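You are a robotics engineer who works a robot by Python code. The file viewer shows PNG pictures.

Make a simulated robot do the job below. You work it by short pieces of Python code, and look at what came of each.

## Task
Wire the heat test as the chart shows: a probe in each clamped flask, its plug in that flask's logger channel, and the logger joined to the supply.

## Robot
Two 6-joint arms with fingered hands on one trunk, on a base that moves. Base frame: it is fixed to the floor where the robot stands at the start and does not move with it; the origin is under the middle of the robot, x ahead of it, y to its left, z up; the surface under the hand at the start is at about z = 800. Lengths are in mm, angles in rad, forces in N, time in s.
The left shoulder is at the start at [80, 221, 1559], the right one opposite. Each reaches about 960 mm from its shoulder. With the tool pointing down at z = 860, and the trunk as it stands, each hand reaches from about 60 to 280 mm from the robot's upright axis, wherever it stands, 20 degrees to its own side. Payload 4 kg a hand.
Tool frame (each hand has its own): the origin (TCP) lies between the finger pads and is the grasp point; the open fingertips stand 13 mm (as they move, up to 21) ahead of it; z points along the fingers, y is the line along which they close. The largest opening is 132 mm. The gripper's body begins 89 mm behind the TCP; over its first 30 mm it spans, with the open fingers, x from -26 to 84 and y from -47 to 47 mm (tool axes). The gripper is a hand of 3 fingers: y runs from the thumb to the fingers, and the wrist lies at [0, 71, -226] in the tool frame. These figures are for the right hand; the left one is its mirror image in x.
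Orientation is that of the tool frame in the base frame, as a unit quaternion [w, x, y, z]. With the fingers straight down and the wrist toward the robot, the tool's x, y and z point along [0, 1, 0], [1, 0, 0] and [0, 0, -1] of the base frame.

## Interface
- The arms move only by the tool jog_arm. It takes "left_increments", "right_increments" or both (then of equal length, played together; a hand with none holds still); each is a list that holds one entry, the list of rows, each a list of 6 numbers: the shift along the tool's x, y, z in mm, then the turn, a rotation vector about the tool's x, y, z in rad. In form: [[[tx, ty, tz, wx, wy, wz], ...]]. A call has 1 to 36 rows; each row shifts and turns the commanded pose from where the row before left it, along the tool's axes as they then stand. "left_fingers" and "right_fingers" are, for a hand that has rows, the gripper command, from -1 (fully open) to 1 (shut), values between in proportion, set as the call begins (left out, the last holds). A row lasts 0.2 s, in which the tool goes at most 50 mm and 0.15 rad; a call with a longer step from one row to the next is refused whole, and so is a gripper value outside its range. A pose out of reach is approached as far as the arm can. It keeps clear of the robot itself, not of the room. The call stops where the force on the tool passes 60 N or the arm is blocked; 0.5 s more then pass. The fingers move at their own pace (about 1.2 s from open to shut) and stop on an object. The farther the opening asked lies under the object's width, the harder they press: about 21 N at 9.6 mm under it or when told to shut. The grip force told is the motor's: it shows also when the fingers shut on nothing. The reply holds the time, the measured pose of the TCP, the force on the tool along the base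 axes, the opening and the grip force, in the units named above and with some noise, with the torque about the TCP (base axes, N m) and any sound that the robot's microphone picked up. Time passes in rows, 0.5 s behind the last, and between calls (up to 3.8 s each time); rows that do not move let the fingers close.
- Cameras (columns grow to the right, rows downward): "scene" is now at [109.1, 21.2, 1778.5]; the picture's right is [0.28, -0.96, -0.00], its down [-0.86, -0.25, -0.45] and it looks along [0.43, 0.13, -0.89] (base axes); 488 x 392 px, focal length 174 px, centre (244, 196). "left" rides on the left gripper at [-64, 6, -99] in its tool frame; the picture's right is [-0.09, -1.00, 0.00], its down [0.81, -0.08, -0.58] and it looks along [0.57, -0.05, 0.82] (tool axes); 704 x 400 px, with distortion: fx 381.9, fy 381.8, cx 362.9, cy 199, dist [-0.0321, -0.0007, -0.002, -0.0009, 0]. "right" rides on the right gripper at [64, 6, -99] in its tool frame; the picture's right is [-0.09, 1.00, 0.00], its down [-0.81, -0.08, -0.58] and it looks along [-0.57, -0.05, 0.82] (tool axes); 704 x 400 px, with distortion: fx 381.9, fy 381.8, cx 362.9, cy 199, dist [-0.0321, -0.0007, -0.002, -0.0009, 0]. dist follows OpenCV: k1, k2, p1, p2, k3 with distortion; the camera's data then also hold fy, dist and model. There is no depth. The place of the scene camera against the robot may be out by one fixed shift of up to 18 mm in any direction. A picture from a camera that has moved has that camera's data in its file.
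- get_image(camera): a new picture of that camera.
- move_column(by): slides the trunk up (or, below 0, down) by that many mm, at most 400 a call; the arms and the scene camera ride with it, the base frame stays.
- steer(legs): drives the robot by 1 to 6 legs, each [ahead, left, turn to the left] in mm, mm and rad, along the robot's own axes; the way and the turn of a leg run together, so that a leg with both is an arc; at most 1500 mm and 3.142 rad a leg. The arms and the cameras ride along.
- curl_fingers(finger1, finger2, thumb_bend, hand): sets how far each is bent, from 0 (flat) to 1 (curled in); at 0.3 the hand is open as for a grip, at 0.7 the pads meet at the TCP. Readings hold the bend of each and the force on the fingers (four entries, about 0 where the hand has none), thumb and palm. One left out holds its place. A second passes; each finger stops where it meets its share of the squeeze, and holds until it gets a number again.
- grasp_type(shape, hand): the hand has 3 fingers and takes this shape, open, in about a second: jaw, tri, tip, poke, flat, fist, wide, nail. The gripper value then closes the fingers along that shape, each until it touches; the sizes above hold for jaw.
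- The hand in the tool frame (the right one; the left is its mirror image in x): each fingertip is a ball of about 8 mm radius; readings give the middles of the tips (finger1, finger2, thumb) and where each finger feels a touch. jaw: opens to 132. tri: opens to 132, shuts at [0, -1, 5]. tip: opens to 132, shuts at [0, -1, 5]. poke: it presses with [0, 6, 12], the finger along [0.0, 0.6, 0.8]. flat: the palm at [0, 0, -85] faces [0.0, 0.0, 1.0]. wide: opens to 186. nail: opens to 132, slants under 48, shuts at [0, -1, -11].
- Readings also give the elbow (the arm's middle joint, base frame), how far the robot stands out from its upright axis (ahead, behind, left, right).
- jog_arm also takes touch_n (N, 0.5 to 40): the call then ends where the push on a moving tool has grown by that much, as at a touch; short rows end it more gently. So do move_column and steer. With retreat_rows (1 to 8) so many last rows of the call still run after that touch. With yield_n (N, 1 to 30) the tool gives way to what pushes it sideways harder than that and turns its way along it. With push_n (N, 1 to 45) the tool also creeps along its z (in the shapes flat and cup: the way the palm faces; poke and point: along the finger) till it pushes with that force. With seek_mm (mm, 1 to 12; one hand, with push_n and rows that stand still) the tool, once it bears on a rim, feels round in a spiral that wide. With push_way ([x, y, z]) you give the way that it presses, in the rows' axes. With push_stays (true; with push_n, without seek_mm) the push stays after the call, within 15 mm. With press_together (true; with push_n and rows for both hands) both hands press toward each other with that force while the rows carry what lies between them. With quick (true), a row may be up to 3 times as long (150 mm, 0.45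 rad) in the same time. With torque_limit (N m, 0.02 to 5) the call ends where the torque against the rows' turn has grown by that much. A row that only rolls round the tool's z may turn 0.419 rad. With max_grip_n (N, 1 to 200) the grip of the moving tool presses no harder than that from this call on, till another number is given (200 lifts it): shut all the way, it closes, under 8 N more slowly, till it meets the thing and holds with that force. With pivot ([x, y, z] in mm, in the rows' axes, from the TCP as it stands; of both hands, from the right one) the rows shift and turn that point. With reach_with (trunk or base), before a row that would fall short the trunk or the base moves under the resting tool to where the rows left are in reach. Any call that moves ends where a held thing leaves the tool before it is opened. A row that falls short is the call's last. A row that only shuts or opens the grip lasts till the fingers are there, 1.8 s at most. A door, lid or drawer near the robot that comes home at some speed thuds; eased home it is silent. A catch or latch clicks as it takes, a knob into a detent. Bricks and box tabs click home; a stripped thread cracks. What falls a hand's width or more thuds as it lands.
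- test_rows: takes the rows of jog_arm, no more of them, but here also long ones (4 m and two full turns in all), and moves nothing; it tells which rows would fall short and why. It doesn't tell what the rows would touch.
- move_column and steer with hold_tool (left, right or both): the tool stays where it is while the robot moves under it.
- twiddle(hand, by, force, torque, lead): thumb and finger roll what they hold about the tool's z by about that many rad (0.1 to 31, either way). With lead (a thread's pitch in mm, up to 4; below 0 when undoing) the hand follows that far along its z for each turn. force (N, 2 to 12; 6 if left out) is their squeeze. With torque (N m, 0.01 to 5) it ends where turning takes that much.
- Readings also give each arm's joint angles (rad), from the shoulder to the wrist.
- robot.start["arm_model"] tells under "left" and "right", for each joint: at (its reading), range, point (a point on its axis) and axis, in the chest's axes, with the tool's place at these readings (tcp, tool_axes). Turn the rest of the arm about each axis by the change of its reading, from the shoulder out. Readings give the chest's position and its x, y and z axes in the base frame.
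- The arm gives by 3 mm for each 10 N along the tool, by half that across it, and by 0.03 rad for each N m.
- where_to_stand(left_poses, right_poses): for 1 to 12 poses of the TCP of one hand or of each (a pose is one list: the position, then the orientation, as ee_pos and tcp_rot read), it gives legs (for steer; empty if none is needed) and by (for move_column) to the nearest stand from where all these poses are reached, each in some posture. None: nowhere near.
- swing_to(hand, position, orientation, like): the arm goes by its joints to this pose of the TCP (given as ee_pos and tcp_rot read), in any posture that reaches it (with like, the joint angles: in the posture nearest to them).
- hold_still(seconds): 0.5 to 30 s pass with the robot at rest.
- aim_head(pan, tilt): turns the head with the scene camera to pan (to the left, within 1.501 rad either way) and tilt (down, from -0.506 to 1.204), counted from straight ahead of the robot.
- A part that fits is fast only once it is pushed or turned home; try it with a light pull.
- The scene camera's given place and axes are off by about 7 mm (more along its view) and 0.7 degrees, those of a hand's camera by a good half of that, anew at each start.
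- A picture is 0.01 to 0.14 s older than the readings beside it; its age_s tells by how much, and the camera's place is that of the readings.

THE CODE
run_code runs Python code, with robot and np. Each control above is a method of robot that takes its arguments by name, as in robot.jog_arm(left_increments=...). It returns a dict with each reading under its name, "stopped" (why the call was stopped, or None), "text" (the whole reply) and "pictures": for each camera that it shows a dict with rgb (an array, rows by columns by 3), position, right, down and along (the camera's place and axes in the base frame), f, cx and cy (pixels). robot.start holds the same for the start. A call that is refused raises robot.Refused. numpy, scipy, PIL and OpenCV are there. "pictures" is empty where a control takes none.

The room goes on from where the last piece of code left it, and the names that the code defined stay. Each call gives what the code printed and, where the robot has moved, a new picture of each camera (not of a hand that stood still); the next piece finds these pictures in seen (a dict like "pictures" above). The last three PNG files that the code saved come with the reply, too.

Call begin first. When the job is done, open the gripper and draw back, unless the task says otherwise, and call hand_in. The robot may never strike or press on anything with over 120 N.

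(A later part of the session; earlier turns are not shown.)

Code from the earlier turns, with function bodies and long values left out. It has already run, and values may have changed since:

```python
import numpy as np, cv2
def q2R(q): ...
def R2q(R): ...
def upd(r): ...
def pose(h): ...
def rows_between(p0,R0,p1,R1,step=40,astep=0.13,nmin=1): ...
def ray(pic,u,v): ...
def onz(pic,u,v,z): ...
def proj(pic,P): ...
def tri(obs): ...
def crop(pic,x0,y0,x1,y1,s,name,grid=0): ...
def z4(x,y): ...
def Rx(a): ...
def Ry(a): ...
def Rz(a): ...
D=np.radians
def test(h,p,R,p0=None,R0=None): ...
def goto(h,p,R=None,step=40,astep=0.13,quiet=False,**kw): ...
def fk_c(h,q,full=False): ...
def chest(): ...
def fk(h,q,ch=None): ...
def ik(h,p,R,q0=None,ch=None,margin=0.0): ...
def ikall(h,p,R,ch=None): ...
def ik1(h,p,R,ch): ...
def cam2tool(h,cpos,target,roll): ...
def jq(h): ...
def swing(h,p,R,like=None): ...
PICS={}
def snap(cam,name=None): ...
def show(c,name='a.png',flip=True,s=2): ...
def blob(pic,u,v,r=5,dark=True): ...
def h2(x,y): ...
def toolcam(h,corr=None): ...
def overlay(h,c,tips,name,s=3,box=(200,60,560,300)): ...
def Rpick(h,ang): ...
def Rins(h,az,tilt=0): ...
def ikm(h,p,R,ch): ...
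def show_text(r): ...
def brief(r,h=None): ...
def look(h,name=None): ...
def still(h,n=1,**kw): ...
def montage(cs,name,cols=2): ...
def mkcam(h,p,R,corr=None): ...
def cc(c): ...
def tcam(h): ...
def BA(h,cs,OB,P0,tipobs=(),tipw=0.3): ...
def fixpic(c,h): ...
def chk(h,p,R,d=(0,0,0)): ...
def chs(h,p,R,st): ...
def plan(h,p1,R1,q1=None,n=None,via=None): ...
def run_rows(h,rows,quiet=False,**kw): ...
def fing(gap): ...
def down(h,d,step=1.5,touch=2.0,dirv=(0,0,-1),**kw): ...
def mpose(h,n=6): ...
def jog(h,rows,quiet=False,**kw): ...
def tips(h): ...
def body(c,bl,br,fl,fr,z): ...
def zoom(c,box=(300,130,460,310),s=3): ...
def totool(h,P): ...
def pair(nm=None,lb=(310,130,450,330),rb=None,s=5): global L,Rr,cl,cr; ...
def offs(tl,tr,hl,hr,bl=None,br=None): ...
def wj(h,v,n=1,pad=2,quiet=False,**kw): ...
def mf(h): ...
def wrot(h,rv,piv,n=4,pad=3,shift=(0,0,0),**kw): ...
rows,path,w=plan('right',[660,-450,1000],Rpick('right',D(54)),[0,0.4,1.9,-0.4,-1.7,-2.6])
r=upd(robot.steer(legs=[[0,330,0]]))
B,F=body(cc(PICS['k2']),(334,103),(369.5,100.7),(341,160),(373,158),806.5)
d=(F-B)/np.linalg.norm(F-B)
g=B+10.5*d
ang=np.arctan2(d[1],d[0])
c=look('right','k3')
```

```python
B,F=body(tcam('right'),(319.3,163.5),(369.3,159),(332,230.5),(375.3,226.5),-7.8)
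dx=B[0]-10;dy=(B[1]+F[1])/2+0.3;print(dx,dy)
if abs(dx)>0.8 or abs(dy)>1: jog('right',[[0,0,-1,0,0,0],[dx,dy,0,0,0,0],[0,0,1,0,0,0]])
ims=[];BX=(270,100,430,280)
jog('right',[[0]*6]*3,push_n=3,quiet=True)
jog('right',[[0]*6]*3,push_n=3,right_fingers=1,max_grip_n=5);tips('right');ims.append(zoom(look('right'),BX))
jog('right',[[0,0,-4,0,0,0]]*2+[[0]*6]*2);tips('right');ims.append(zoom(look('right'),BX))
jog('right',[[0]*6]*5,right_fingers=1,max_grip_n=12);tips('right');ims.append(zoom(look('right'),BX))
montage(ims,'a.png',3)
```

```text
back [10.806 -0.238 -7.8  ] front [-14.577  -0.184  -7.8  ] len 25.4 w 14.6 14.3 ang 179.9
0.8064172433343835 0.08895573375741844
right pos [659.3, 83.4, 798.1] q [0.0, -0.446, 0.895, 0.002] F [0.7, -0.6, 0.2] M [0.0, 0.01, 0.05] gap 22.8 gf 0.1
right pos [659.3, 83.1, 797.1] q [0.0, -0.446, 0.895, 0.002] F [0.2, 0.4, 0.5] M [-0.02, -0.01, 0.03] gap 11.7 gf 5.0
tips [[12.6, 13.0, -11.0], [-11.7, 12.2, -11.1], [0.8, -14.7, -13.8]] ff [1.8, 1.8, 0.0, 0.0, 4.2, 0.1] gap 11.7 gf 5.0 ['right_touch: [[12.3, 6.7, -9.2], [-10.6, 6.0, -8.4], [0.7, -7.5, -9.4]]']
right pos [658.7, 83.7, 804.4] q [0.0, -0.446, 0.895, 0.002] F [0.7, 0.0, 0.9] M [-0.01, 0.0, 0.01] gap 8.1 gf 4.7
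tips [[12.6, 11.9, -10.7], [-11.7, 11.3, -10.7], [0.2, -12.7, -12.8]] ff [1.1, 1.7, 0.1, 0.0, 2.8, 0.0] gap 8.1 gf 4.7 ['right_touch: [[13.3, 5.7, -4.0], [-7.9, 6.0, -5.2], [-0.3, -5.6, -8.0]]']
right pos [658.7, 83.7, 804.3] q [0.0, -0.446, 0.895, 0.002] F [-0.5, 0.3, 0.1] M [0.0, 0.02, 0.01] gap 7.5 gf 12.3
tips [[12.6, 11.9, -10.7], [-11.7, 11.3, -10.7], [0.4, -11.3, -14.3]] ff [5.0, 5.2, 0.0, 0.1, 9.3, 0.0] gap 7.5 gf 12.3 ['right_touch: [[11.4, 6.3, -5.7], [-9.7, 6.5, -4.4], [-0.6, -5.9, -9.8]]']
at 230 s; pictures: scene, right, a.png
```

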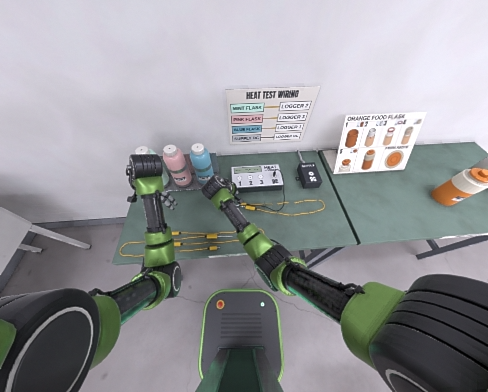

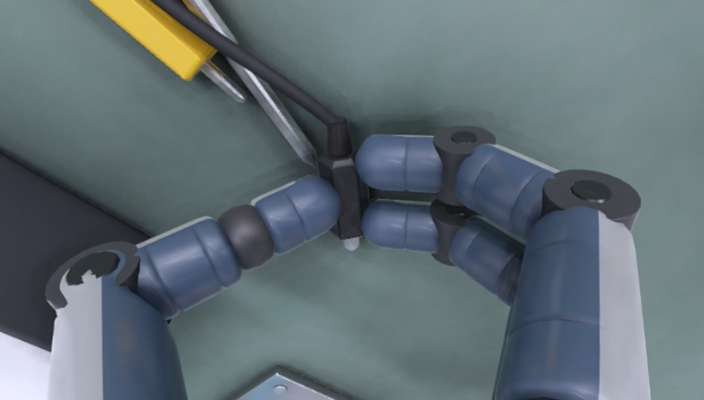

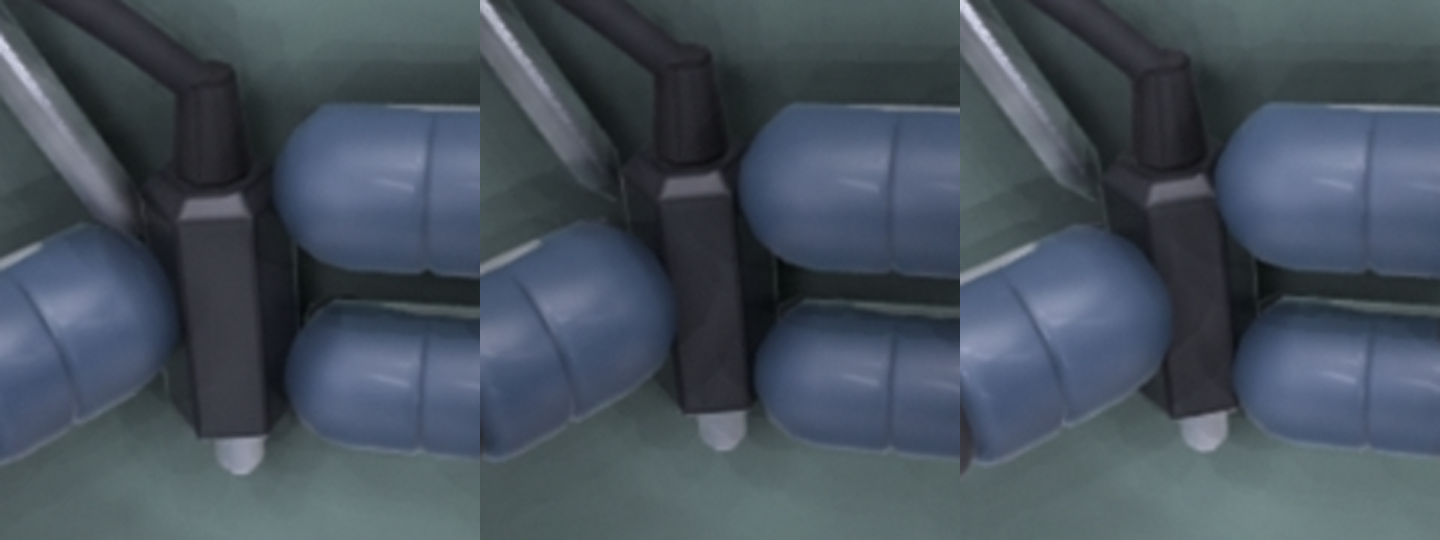

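```python
jog('right',[[0,0,-8,0,0,0]]*4,right_fingers=1,max_grip_n=16);tips('right')
goto('right',[655,20,930],None,step=15);tips('right')
c1=look('right')
rows,path,w=plan('right',[730,-300,950],Rins('right',D(-10)),[0.32,0.1,1.6,1.6,-0.9,0.1],via=[-30,0,20]);print(len(rows),w)
for p,R,q in path[::5]: print(p,'tip',-R[:,0],'z',R[:,2],q.round(2))
```

```text
right pos [658.8, 82.9, 835.9] q [0.0, -0.446, 0.895, 0.002] F [0.2, -0.1, -0.6] M [0.0, 0.01, 0.01] gap 6.5 gf 15.8
tips [[11.6, 10.9, -11.3], [-11.7, 11.3, -10.1], [-0.2, -9.5, -14.3]] ff [6.6, 7.3, 0.0, 0.1, 12.8, 0.1] gap 6.5 gf 15.8 ['right_touch: [[11.5, 6.6, -4.5], [-9.1, 4.9, -3.0], [-0.1, -6.4, -9.6]]']
right pos [656.9, 20.9, 929.5] q [0.0, -0.446, 0.895, 0.003] F [-0.3, -0.4, -0.9] M [0.0, -0.01, 0.01] gap 5.7 gf 15.7
tips [[11.6, 10.9, -11.3], [-11.7, 11.3, -10.1], [-0.6, -10.8, -12.9]] ff [6.5, 7.3, 0.0, 0.1, 12.7, 0.0] gap 5.7 gf 15.7 ['right_touch: [[10.9, 6.9, -3.3], [-9.0, 4.8, -3.6], [0.3, -5.6, -9.0]]']
45 0.0022034926277442832
[656.9  20.9 929.5] tip [0.602 0.798 0.003] z [-0.003  0.005 -1.   ] [-0.54  0.42  0.    1.7  -0.64 -1.76 -2.2 ]
[653.886 -43.28  945.356] tip [0.801 0.466 0.375] z [ 0.096  0.52  -0.849] [-0.2   0.26  0.    1.97 -0.15 -1.77 -1.91]
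[ 657.608 -107.46   956.721] tip [ 0.902 -0.161  0.401] z [ 0.345  0.826 -0.446] [ 0.16  0.12  0.    1.99  0.36 -1.69 -1.51]
[ 672.228 -171.64   960.821] tip [ 0.718 -0.694 -0.04 ] z [ 0.694  0.719 -0.015] [ 0.39  0.    0.    1.89  0.79 -1.54 -1.06]
[ 697.746 -235.82   957.656] tip [ 0.305 -0.664 -0.682] z [0.949 0.271 0.161] [ 0.45 -0.08  0.    1.79  1.17 -1.3  -0.5 ]
[ 730. -300.  950.] tip [-0.  0. -1.] z [ 0.985 -0.174 -0.   ] [ 0.4  -0.08  0.    1.73  1.51 -0.93  0.09]
at 233 s; pictures: scene, right
```

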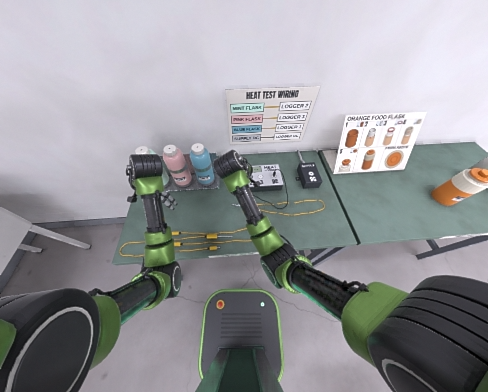

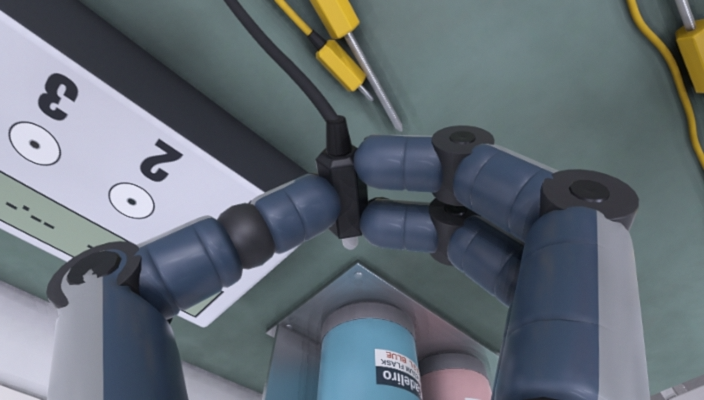

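```python
run_rows('right',rows[:24]);tips('right');c1=look('right')
run_rows('right',rows[24:]);tips('right');c2=look('right')
montage([c1,c2],'a.png')
for roll in (160,180,200):
  for cp in ([800,-60,1000],[850,-90,1000]):
    p,R=cam2tool('left',cp,[820,-346,880],D(roll));print(roll,p,chk('left',p,R))
```

```text
right pos [668.3, -163.9, 962.7] q [0.25, 0.25, 0.682, 0.64] F [-0.4, 0.2, -0.2] M [-0.01, 0.01, 0.03] gap 5.6 gf 16.5
[ 0.375 -0.002  0.     1.927  0.752 -1.564 -1.098]
tips [[11.6, 10.9, -11.3], [-11.5, 10.5, -11.0], [0.6, -10.9, -11.9]] ff [7.3, 7.9, 0.1, 0.0, 14.8, 0.0] gap 5.6 gf 16.5 ['right_touch: [[11.0, 6.3, -3.6], [-10.0, 5.5, -4.3], [-0.2, -6.2, -9.4]]']
right pos [727.8, -300.0, 953.3] q [0.065, 0.704, -0.062, 0.704] F [-0.2, -0.2, -0.1] M [0.0, 0.01, 0.03] gap 6.6 gf 15.7
[ 0.405 -0.094  0.     1.754  1.504 -0.932  0.106]
tips [[12.0, 11.7, -10.5], [-12.1, 11.1, -10.5], [0.1, -9.4, -13.9]] ff [7.4, 7.6, 0.0, 0.0, 15.0, 0.1] gap 6.6 gf 15.7 ['right_touch: [[9.5, 5.7, -5.2], [-11.2, 5.7, -3.1], [-2.2, -6.4, -8.5]]']
160 [ 808.038 -167.015  950.656] [[-0.46, 0.96, 0.72, 0.11, -1.04, -2.3]]
160 [ 838.294 -194.641  946.476] []
180 [ 809.41  -167.088  951.058] [[-0.49, 0.77, 1.03, 0.06, -0.9, -2.48]]
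180 [ 839.627 -194.982  946.87 ] [[-0.48, 1.08, 0.43, 0.29, -0.66, -2.82]]
200 [ 810.562 -167.346  951.865] [[-0.5, 0.63, 1.19, 0.1, -0.67, -2.73]]
200 [ 840.708 -195.481  947.664] []
at 244 s; pictures: scene, right, a.png
```

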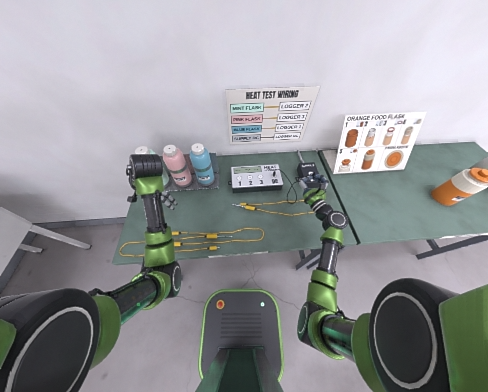

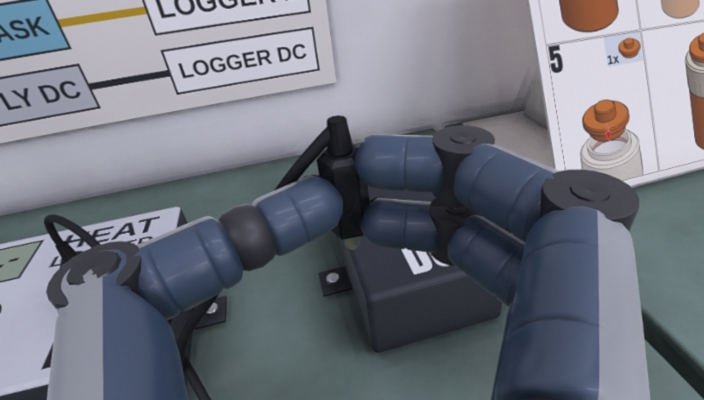

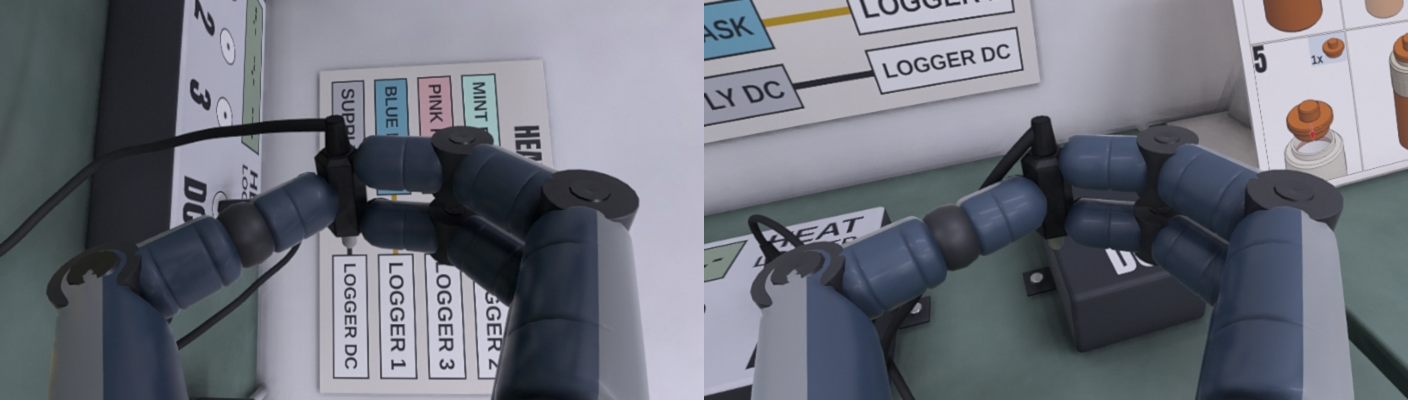

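```python
p,R=cam2tool('left',[800,-70,1005],[820,-346,880],D(180))
rows,path,w=plan('left',[660,-20,1010],R,[-0.49,0.4,1.6,0.06,-1.2,-2.48]);print(len(rows),w,path[-1][2])
run_rows('left',rows)
goto('left',p,R,step=25)
goto('right',[815,-346,910],Rins('right',D(-10)),step=15);still('right',2)
cl=look('left');cr=look('right');L,Rr=cc(cl),cc(cr)
crop(cl,290,120,450,260,6,'l.png',10);crop(cr,280,100,420,330,5,'r.png',10)
```

```text
13 0.006214592407365751 [-0.36   0.333  0.     1.981  0.13  -1.433 -2.556]
left pos [660.1, -21.0, 1010.4] q [-0.167, -0.675, 0.69, -0.202] F [0.6, 0.3, 0.1] M [-0.02, -0.03, -0.03] gap 131.8 gf 0.0
[-0.365  0.323  0.     2.     0.126 -1.435 -2.557]
left pos [809.0, -174.8, 951.5] q [-0.173, -0.675, 0.689, -0.199] F [-0.2, -0.3, -1.0] M [-0.01, 0.01, -0.01] gap 131.8 gf 0.1
right pos [814.5, -346.1, 909.7] q [0.059, 0.705, -0.059, 0.705] F [-0.6, 0.1, -0.5] M [0.0, -0.02, -0.01] gap 6.6 gf 15.8
at 253 s; pictures: scene, right, left, l.png, r.png
```

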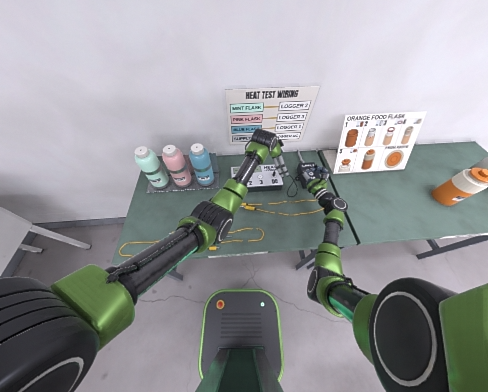

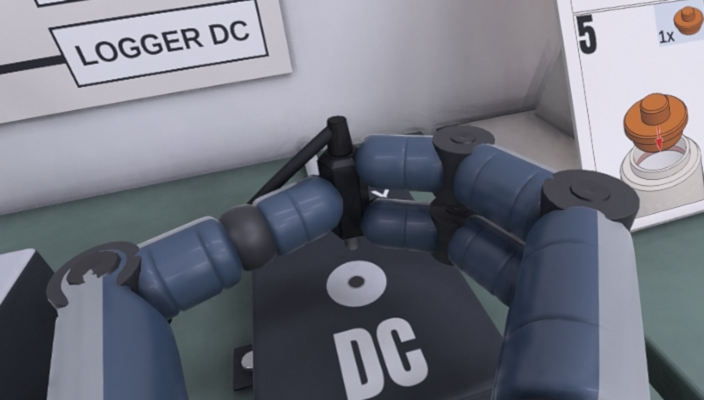

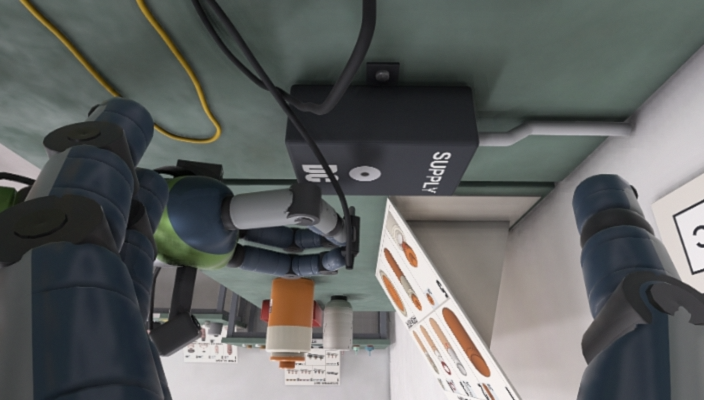

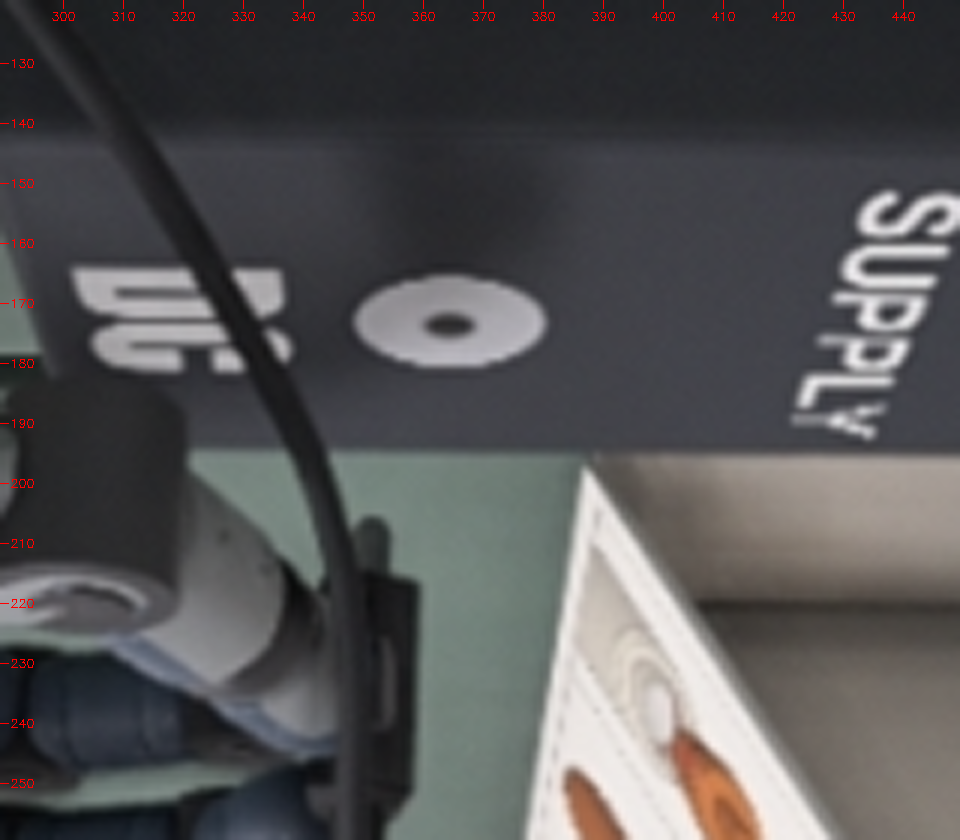

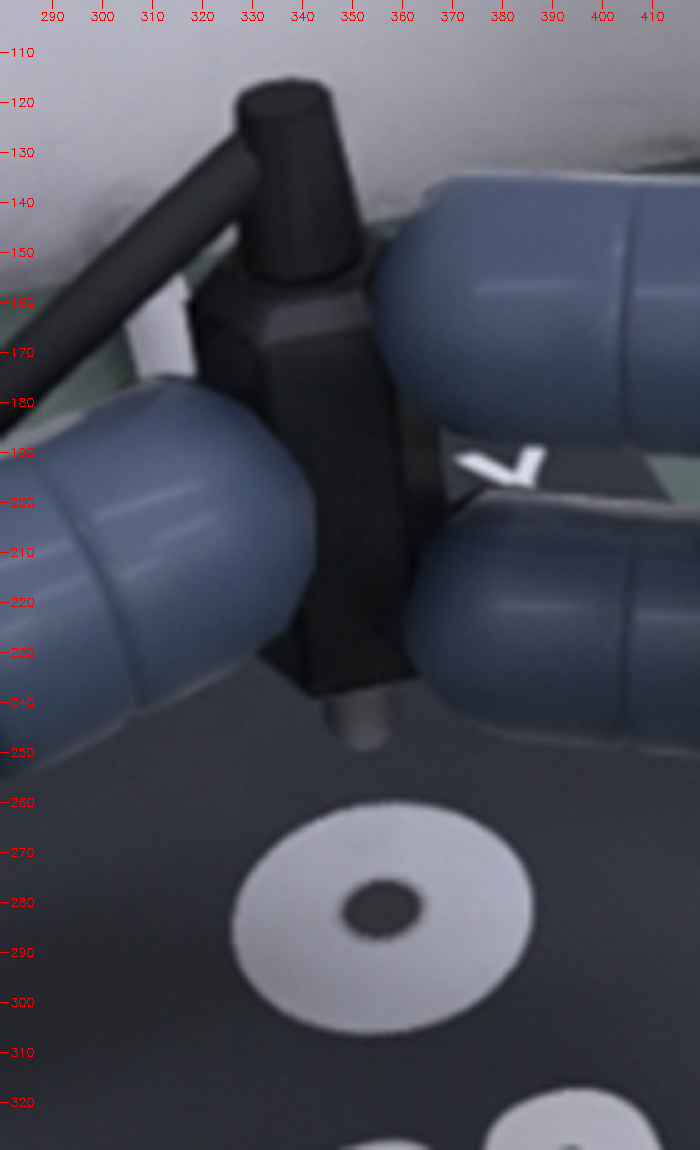

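```python
o=offs((351.5,209),(352,243),blob(cl,364.3,173.6,6),blob(cr,356,281.5,11),(349.5,267),(336.5,120))
crop(cl,320,190,390,290,8,'l.png',10)
print(proj(L,[[812,-346,880],[812,-346,920]]))
```

```text
tip [ 810.2 -343.7  885.8] [0.2, 0.2] hole [ 820.3 -343.5  854.8] [0.2, 0.2] hole-tip [ 10.1   0.2 -31. ]
axis [ 0.011  0.009 -1.   ] [0.1, 0.1] len 45.9
[[353.639 203.278]
 [352.786 252.31 ]]
at 253 s; pictures: l.png
```

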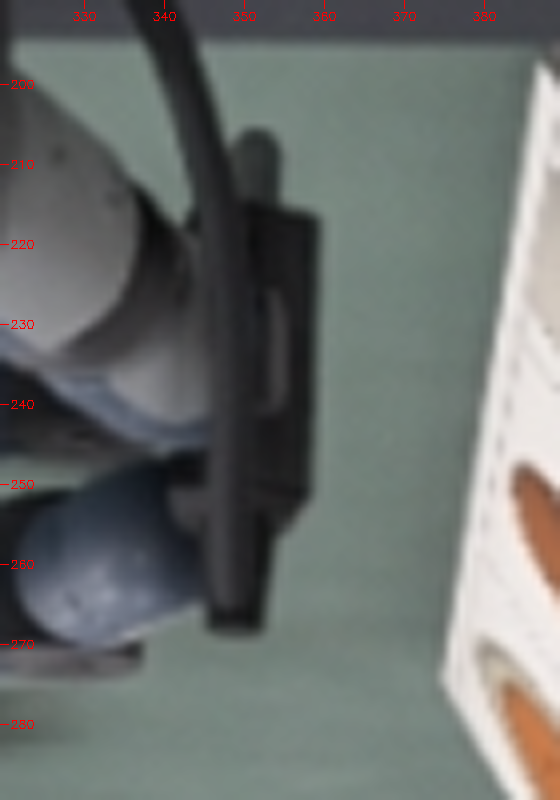

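```python
wj('right',[10.1,0.2,-12],4,pad=0,quiet=True)
wj('right',[0,0,-13],7,touch_n=2.5)
def pair(lb,rb,sl=8,sr=6):
    global cl,cr,L,Rr
    cl=look('left');cr=look('right');L,Rr=cc(cl),cc(cr)
    crop(cl,*lb,sl,'l.png',10);crop(cr,*rb,sr,'r.png',10)
pair((320,150,410,250),(300,190,410,290))
```

```text
right pos [825.3, -344.8, 885.5] q [0.059, 0.705, -0.059, 0.705] F [-0.6, -0.4, 0.0] M [0.01, -0.01, 0.03] gap 6.6 gf 16.6
at 256 s; pictures: scene, right, l.png, r.png
```

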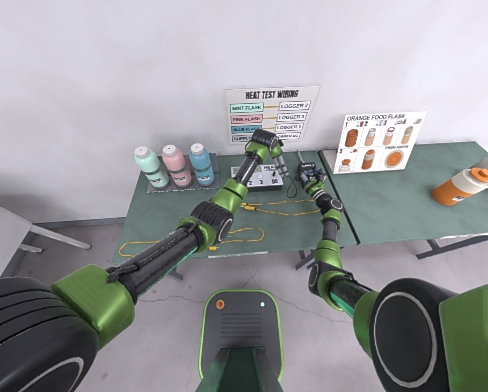

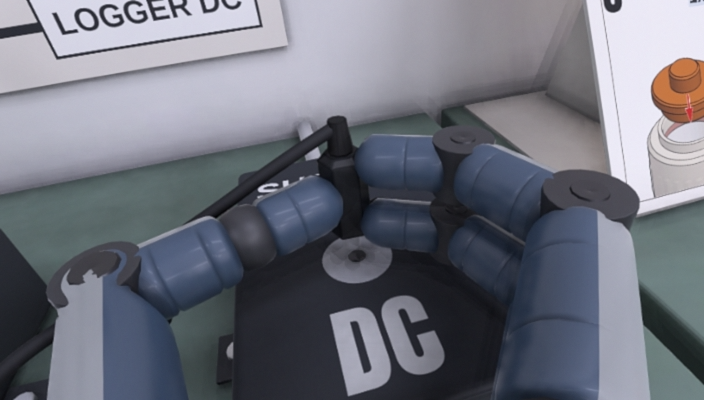

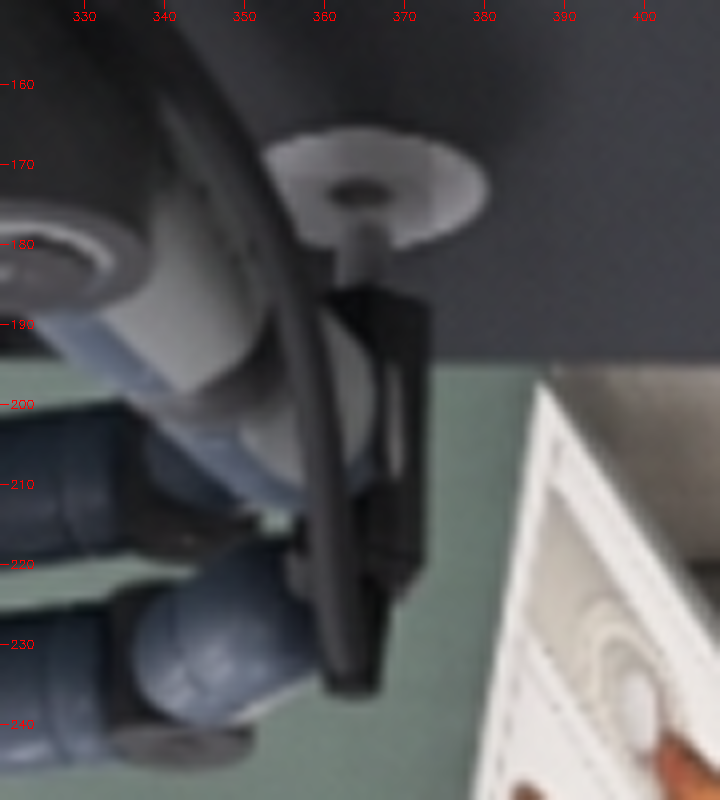

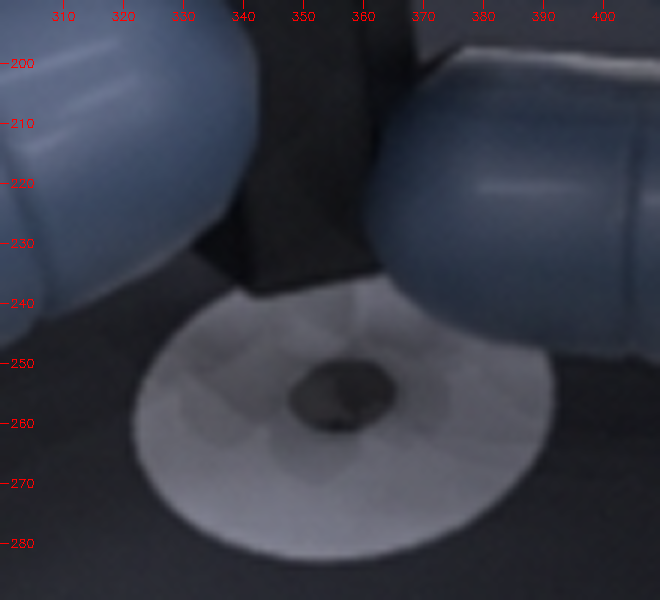

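```python
o=offs((365,180),(352,243),(364.3,173.6),(356.7,255.5))
wj('right',[o[0],o[1],-1],1,quiet=True)
wj('right',[0,0,-12],12,touch_n=4);tips('right')
pair((320,150,410,250),(300,190,410,290))
```

```text
tip [ 820.8 -342.   861.3] [0.3, 0.3] hole [ 820.4 -343.   855.2] [0.5, 0.5] hole-tip [-0.4 -1.  -6.1]
right pos [825.4, -345.2, 877.5] q [0.059, 0.705, -0.059, 0.704] F [-0.5, -0.5, 0.5] M [0.0, 0.0, -0.03] gap 6.6 gf 15.8
STOPPED stopped in row 10 (right hand): the force on the tool changed by as much as was asked; the commanded pose now lies on the row's line, as far along as the tool got
stopped in row 10 (right hand): the force on the tool changed by as much as was asked; the commanded pose now lies on the row's line, as far along as the tool got
tips [[12.0, 11.7, -10.5], [-12.1, 11.1, -10.5], [0.1, -9.4, -13.9]] ff [7.7, 8.5, 0.1, 0.0, 15.3, 0.1] gap 6.6 gf 15.8 ['right_touch: [[11.7, 5.7, -5.0], [-11.1, 5.6, -5.4], [-1.3, -6.2, -7.7]]']
at 260 s; pictures: scene, right, l.png, r.png
```

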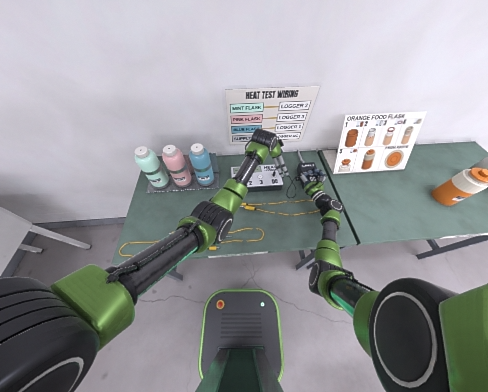

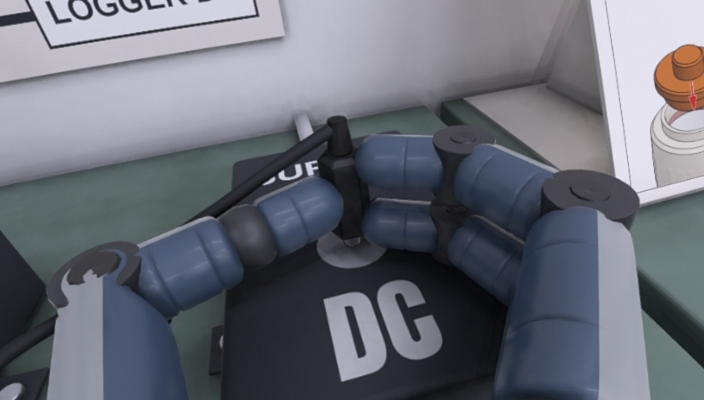

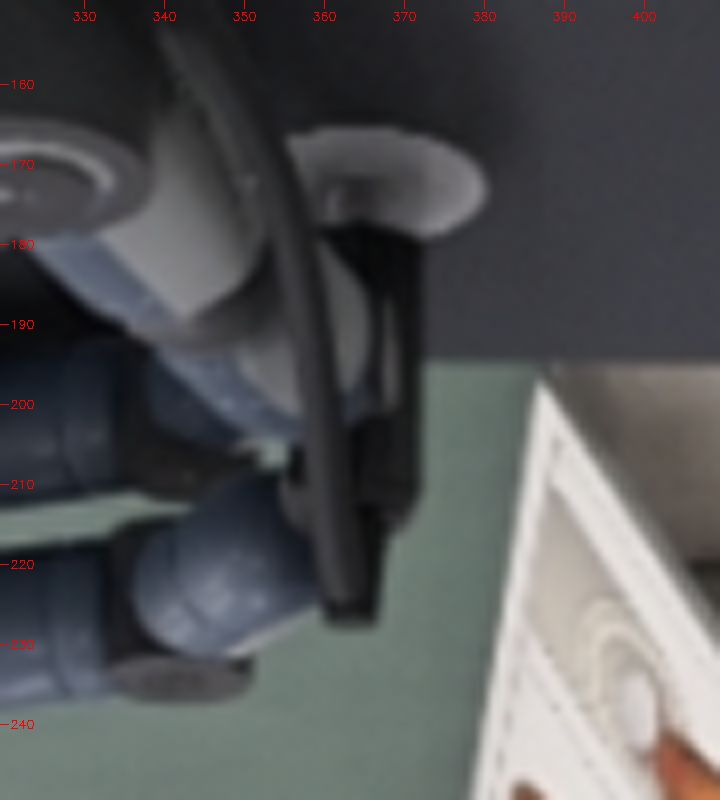

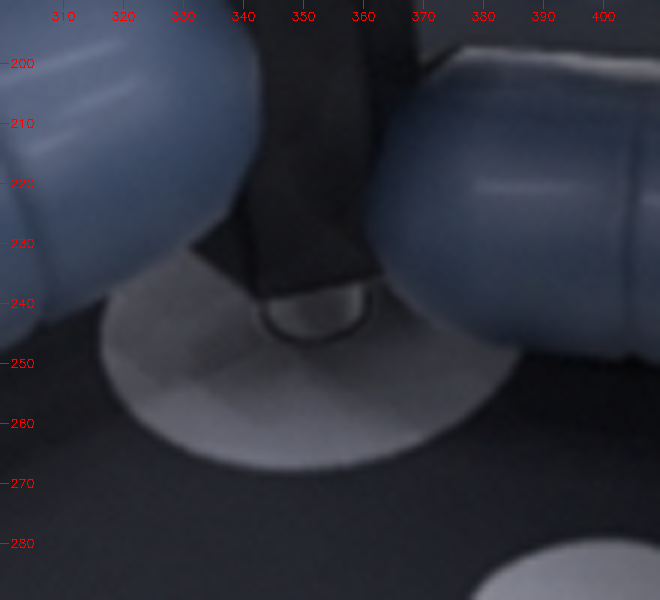

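```python
def push(h,n,v,fmax,box,obs=None,s=5):
    ims=[];obs=obs or ('left' if h=='right' else 'right')
    for i in range(n):
        r=wj(h,v,2,pad=3,quiet=True);print(r[h+'_ee_pos'],mf(h),r[h+'_moment'],r[h+'_finger forces'],r['stopped']);show_text(r)
        ims.append(zoom(look(obs),box,s))
        if np.linalg.norm(mf(h))>fmax or r['stopped'] or 'snap' in r['text']: break
    tips(h);montage(ims,'a.png',min(4,len(ims)))
push('right',6,[0,0,-1.3],12,(335,155,395,235))
```

```text
[825.4, -345.2, 877.5] [0.04 0.11 1.52] [-0.01, 0.03, 0.0] [7.6, 8.5, 0.1, 0.1, 15.4, 0.0] None
[825.4, -345.2, 877.3] [-0.44 -0.27  4.81] [0.0, 0.05, 0.04] [7.6, 8.2, 0.0, 0.0, 15.3, 0.1] None
[825.6, -346.0, 876.9] [-0.95 -0.18  5.61] [0.0, 0.02, 0.0] [7.8, 8.3, 0.0, 0.0, 15.4, 0.0] None
[826.4, -346.4, 875.5] [-1.33  0.23  6.33] [-0.04, 0.07, -0.02] [6.8, 8.4, 0.0, 0.0, 14.6, 0.0] None
[826.5, -346.5, 875.4] [-1.7   0.08  8.43] [0.0, 0.18, -0.02] [6.9, 8.8, 0.1, 0.0, 14.8, 0.0] None
[825.4, -345.1, 875.6] [-1.62  0.28  9.21] [-0.07, 0.14, -0.01] [6.7, 9.7, 0.1, 0.0, 14.8, 0.0] None
tips [[11.9, 11.6, -11.1], [-12.1, 11.1, -10.5], [-0.3, -10.0, -14.8]] ff [6.7, 9.7, 0.1, 0.0, 14.8, 0.0] gap 6.7 gf 16.1 ['right_touch: [[11.5, 6.1, -6.6], [-11.7, 6.0, -6.0], [-1.0, -6.3, -8.1]]']
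at 266 s; pictures: scene, a.png
```

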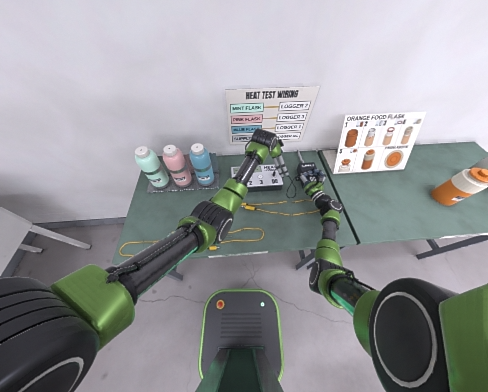

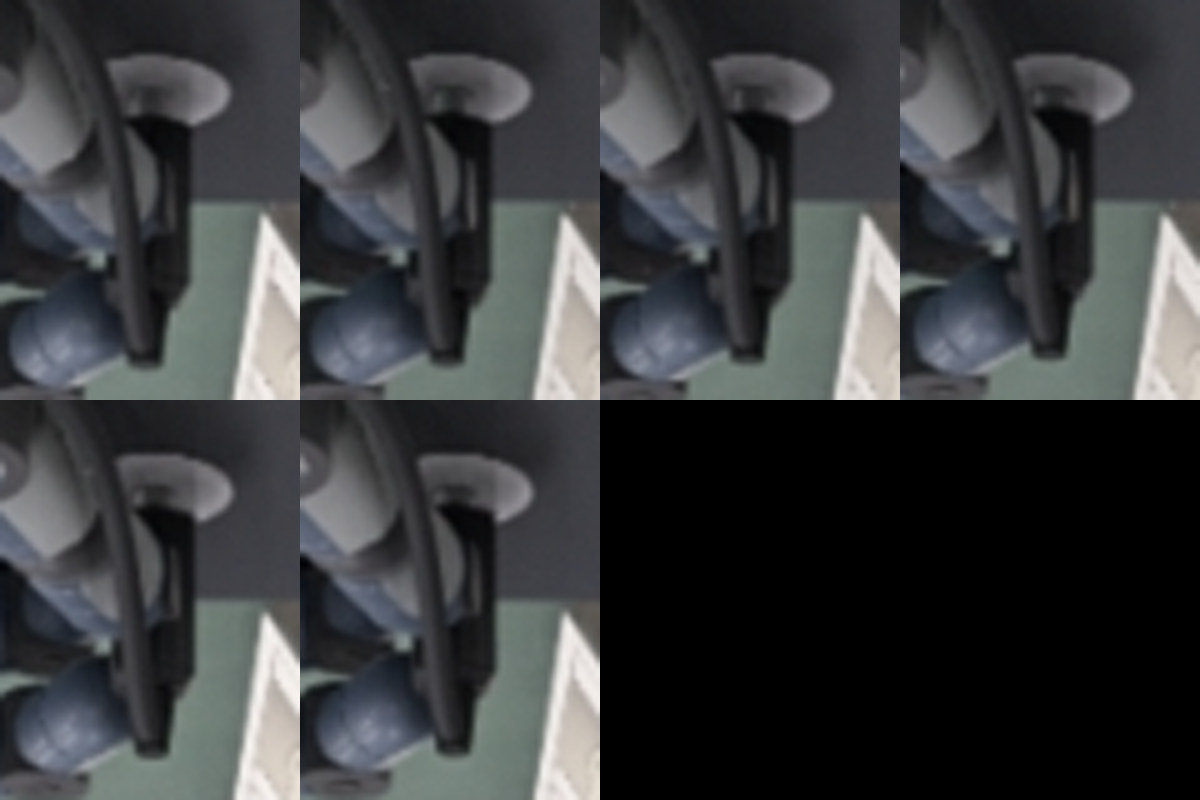

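```python
r=wj('right',[0.6,0,4.6],3,pad=3,quiet=True);print(r['right_ee_pos'],mf('right'))
jog('right',[[0]*6]*2,right_fingers=fing(20));tips('right')
wj('right',[0,0,4.5],3)
pair((320,150,410,250),(280,100,420,290))
```

```text
[825.3, -345.1, 875.7] [-0.69 -0.26  2.12]
right pos [825.4, -345.0, 875.4] q [0.061, 0.705, -0.058, 0.704] F [-0.5, -0.1, 1.4] M [-0.11, 0.09, 0.01] gap 20.6 gf 0.1
tips [[11.5, 18.6, -11.2], [-11.9, 20.4, -10.4], [-0.6, -18.9, -12.5]] ff [0.0, 0.9, 0.0, 0.0, 0.0, 0.0] gap 20.6 gf 0.1 ['right_touch: [-, [-20.2, 55.0, -49.8], -]']
right pos [826.1, -344.8, 879.3] q [0.06, 0.704, -0.059, 0.705] F [-0.4, 0.7, 0.3] M [0.01, 0.01, 0.0] gap 20.2 gf 0.0
at 270 s; pictures: scene, right, l.png, r.png
```

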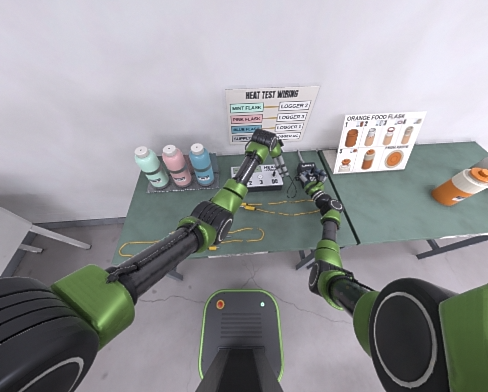

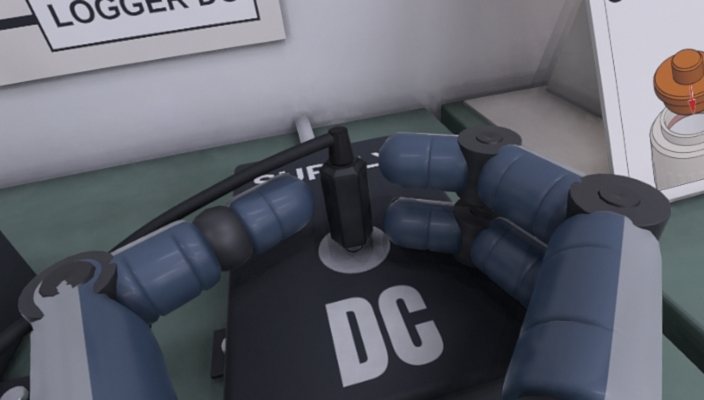

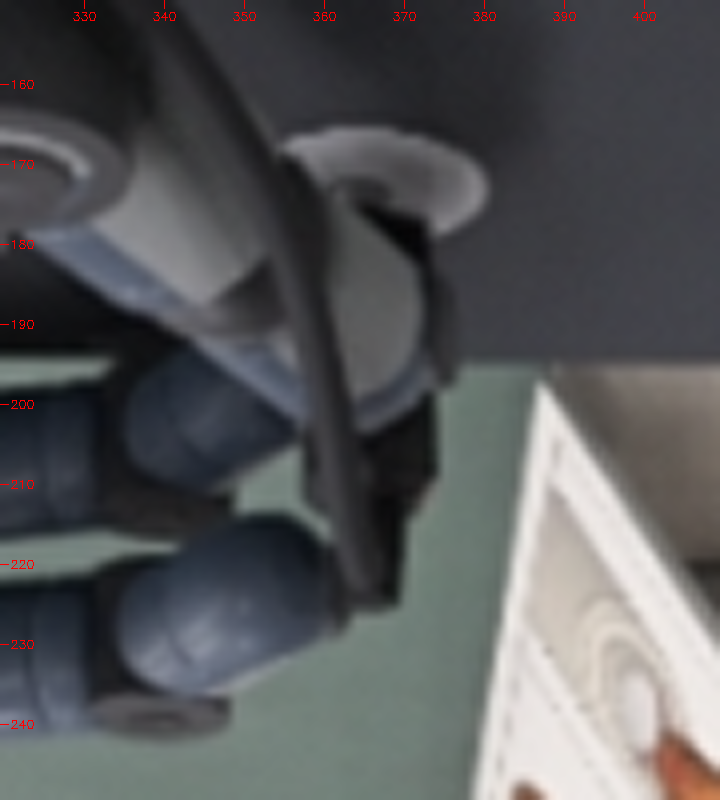

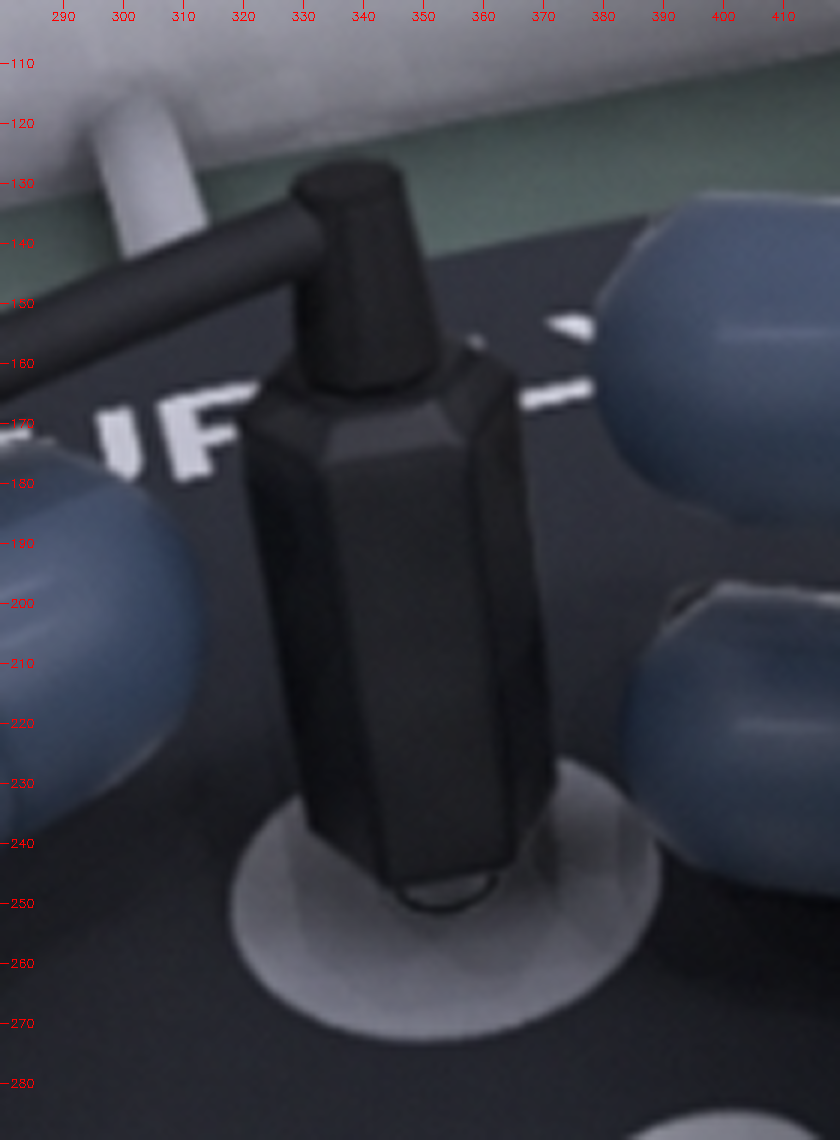

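```python
p,R=pose('right')
wrot('right',np.cross([0,0,1.],R[:,2])*D(4),[0,0,-10],shift=R[:,2]*5.5+[0,0,1.5])
jog('right',[[0]*6]*4,right_fingers=1,max_grip_n=14);tips('right');print(mf('right'))
pair((320,150,410,250),(280,100,420,290))
```

```text
right pos [830.7, -346.5, 880.9] q [0.059, 0.728, -0.06, 0.68] F [-0.5, -0.8, 1.1] M [-0.06, 0.04, 0.01] gap 8.3 gf 9.6
tips [[13.2, 12.9, -10.2], [-11.8, 12.2, -9.7], [0.2, -11.1, -13.2]] ff [5.6, 5.0, 0.1, 0.0, 8.5, 0.0] gap 8.3 gf 9.6 ['right_touch: [[7.0, 9.5, -10.3], [-11.0, 7.9, -8.6], [-1.5, -5.3, -14.1]]']
[ 0.13 -0.52  0.51]
at 273 s; pictures: scene, right, l.png, r.png
```

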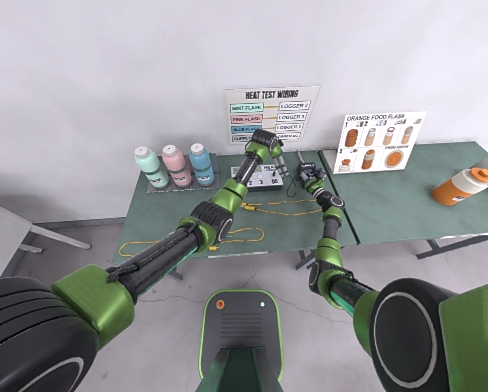

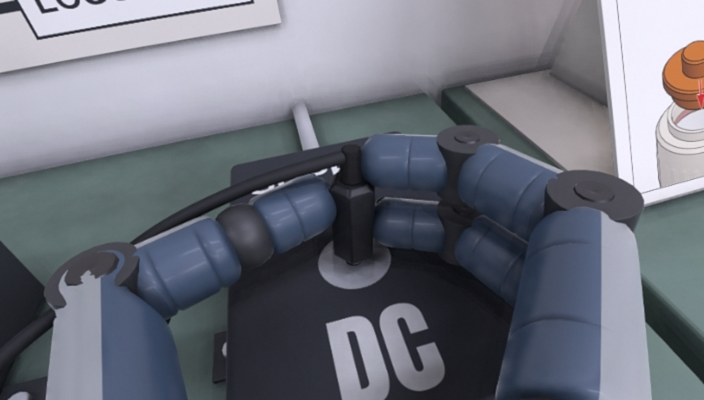

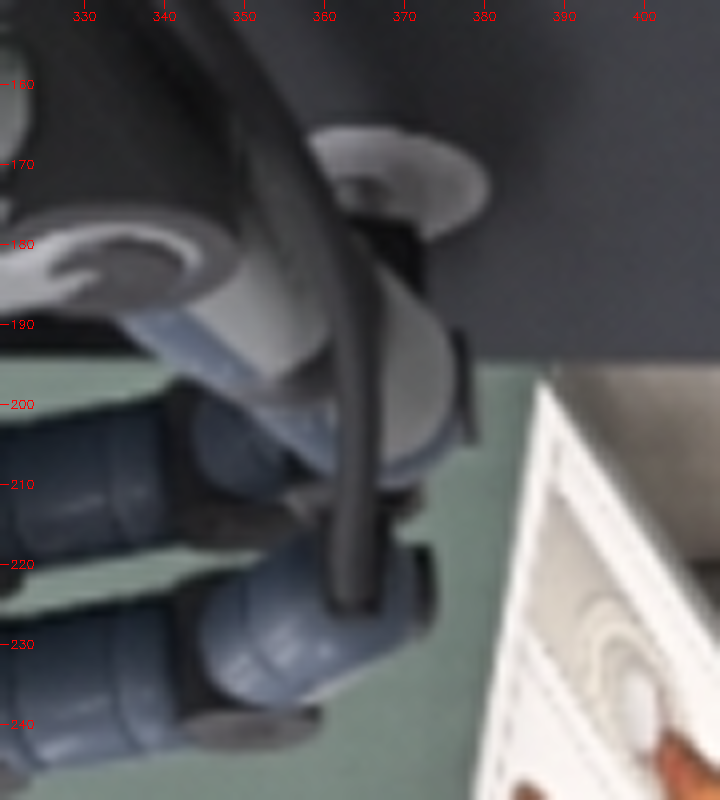

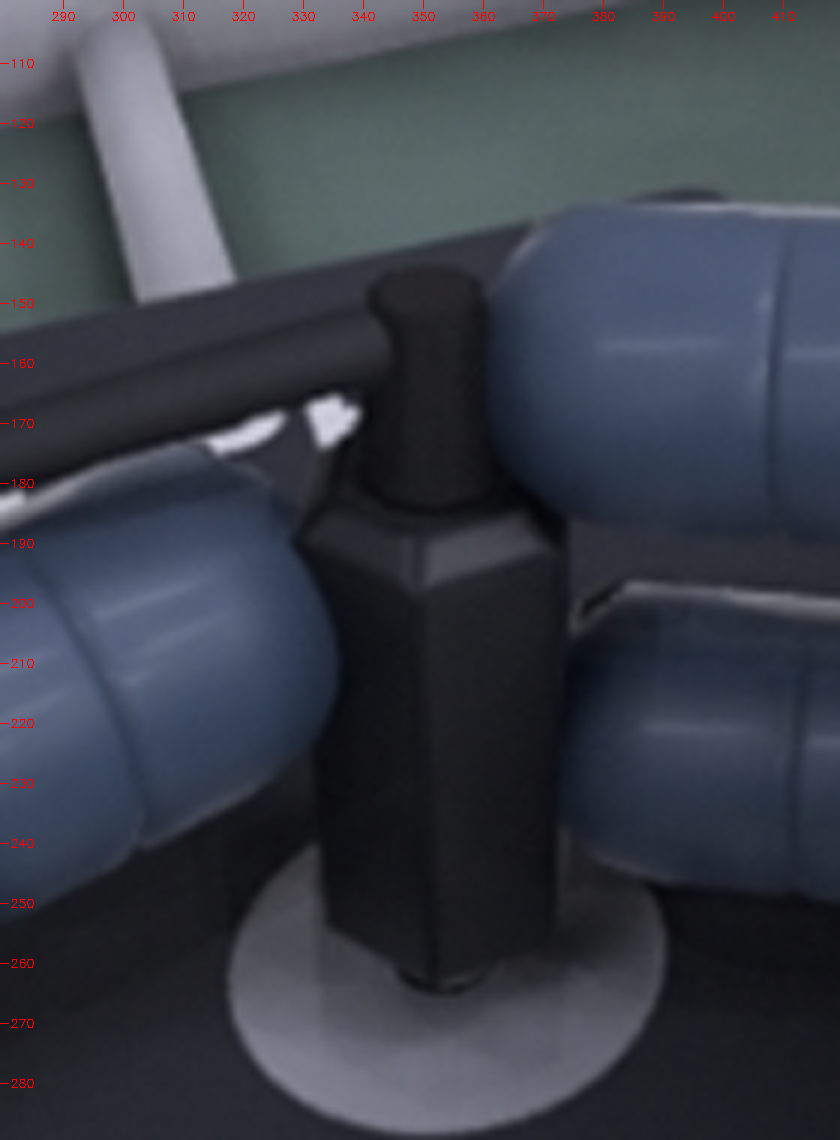

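```python
push('right',10,[0,0,-1.4],16,(335,155,395,235))
```

```text
[831.2, -346.7, 880.7] [ 0.31 -0.97  5.13] [-0.02, 0.07, 0.02] [8.2, 6.6, 0.1, 0.0, 12.4, 0.0] None
[830.5, -347.5, 880.7] [ 1.   -0.74  6.73] [0.0, 0.04, 0.02] [8.9, 6.1, 0.0, 0.0, 12.7, 0.1] None
[830.4, -347.6, 880.6] [ 0.55 -0.9   8.49] [0.01, 0.04, 0.02] [9.5, 5.7, 0.1, 0.0, 13.0, 0.1] None
[830.4, -347.8, 880.4] [ 0.92 -0.43 10.23] [0.0, 0.11, 0.01] [10.3, 5.3, 0.1, 0.0, 13.4, 0.0] None
[831.4, -347.5, 880.4] [ 0.67 -1.48 12.74] [-0.03, 0.11, 0.0] [11.4, 5.9, 0.1, 0.1, 13.1, 0.0] None
[831.6, -347.7, 880.1] [ 0.03 -0.63 14.41] [-0.02, 0.13, 0.0] [11.7, 5.5, 0.0, 0.0, 13.7, 0.0] None
[832.3, -347.3, 878.0] [ 0.96 -0.04 12.87] [-0.01, 0.14, 0.01] [10.9, 5.6, 0.0, 0.0, 13.7, 0.0] None
[832.7, -347.2, 876.7] [ 0.86  0.09 12.58] [-0.02, 0.12, 0.01] [10.7, 5.7, 0.1, 0.0, 13.5, 0.0] None
heard: snap
tips [[13.2, 12.9, -10.2], [-11.8, 12.2, -9.7], [0.0, -11.5, -14.7]] ff [10.7, 5.7, 0.1, 0.0, 13.5, 0.0] gap 8.8 gf 13.9 ['right_touch: [[7.2, 9.2, -10.5], [-11.5, 7.3, -9.7], [-1.3, -5.5, -13.7]]']
at 282 s; pictures: scene, right, a.png
```

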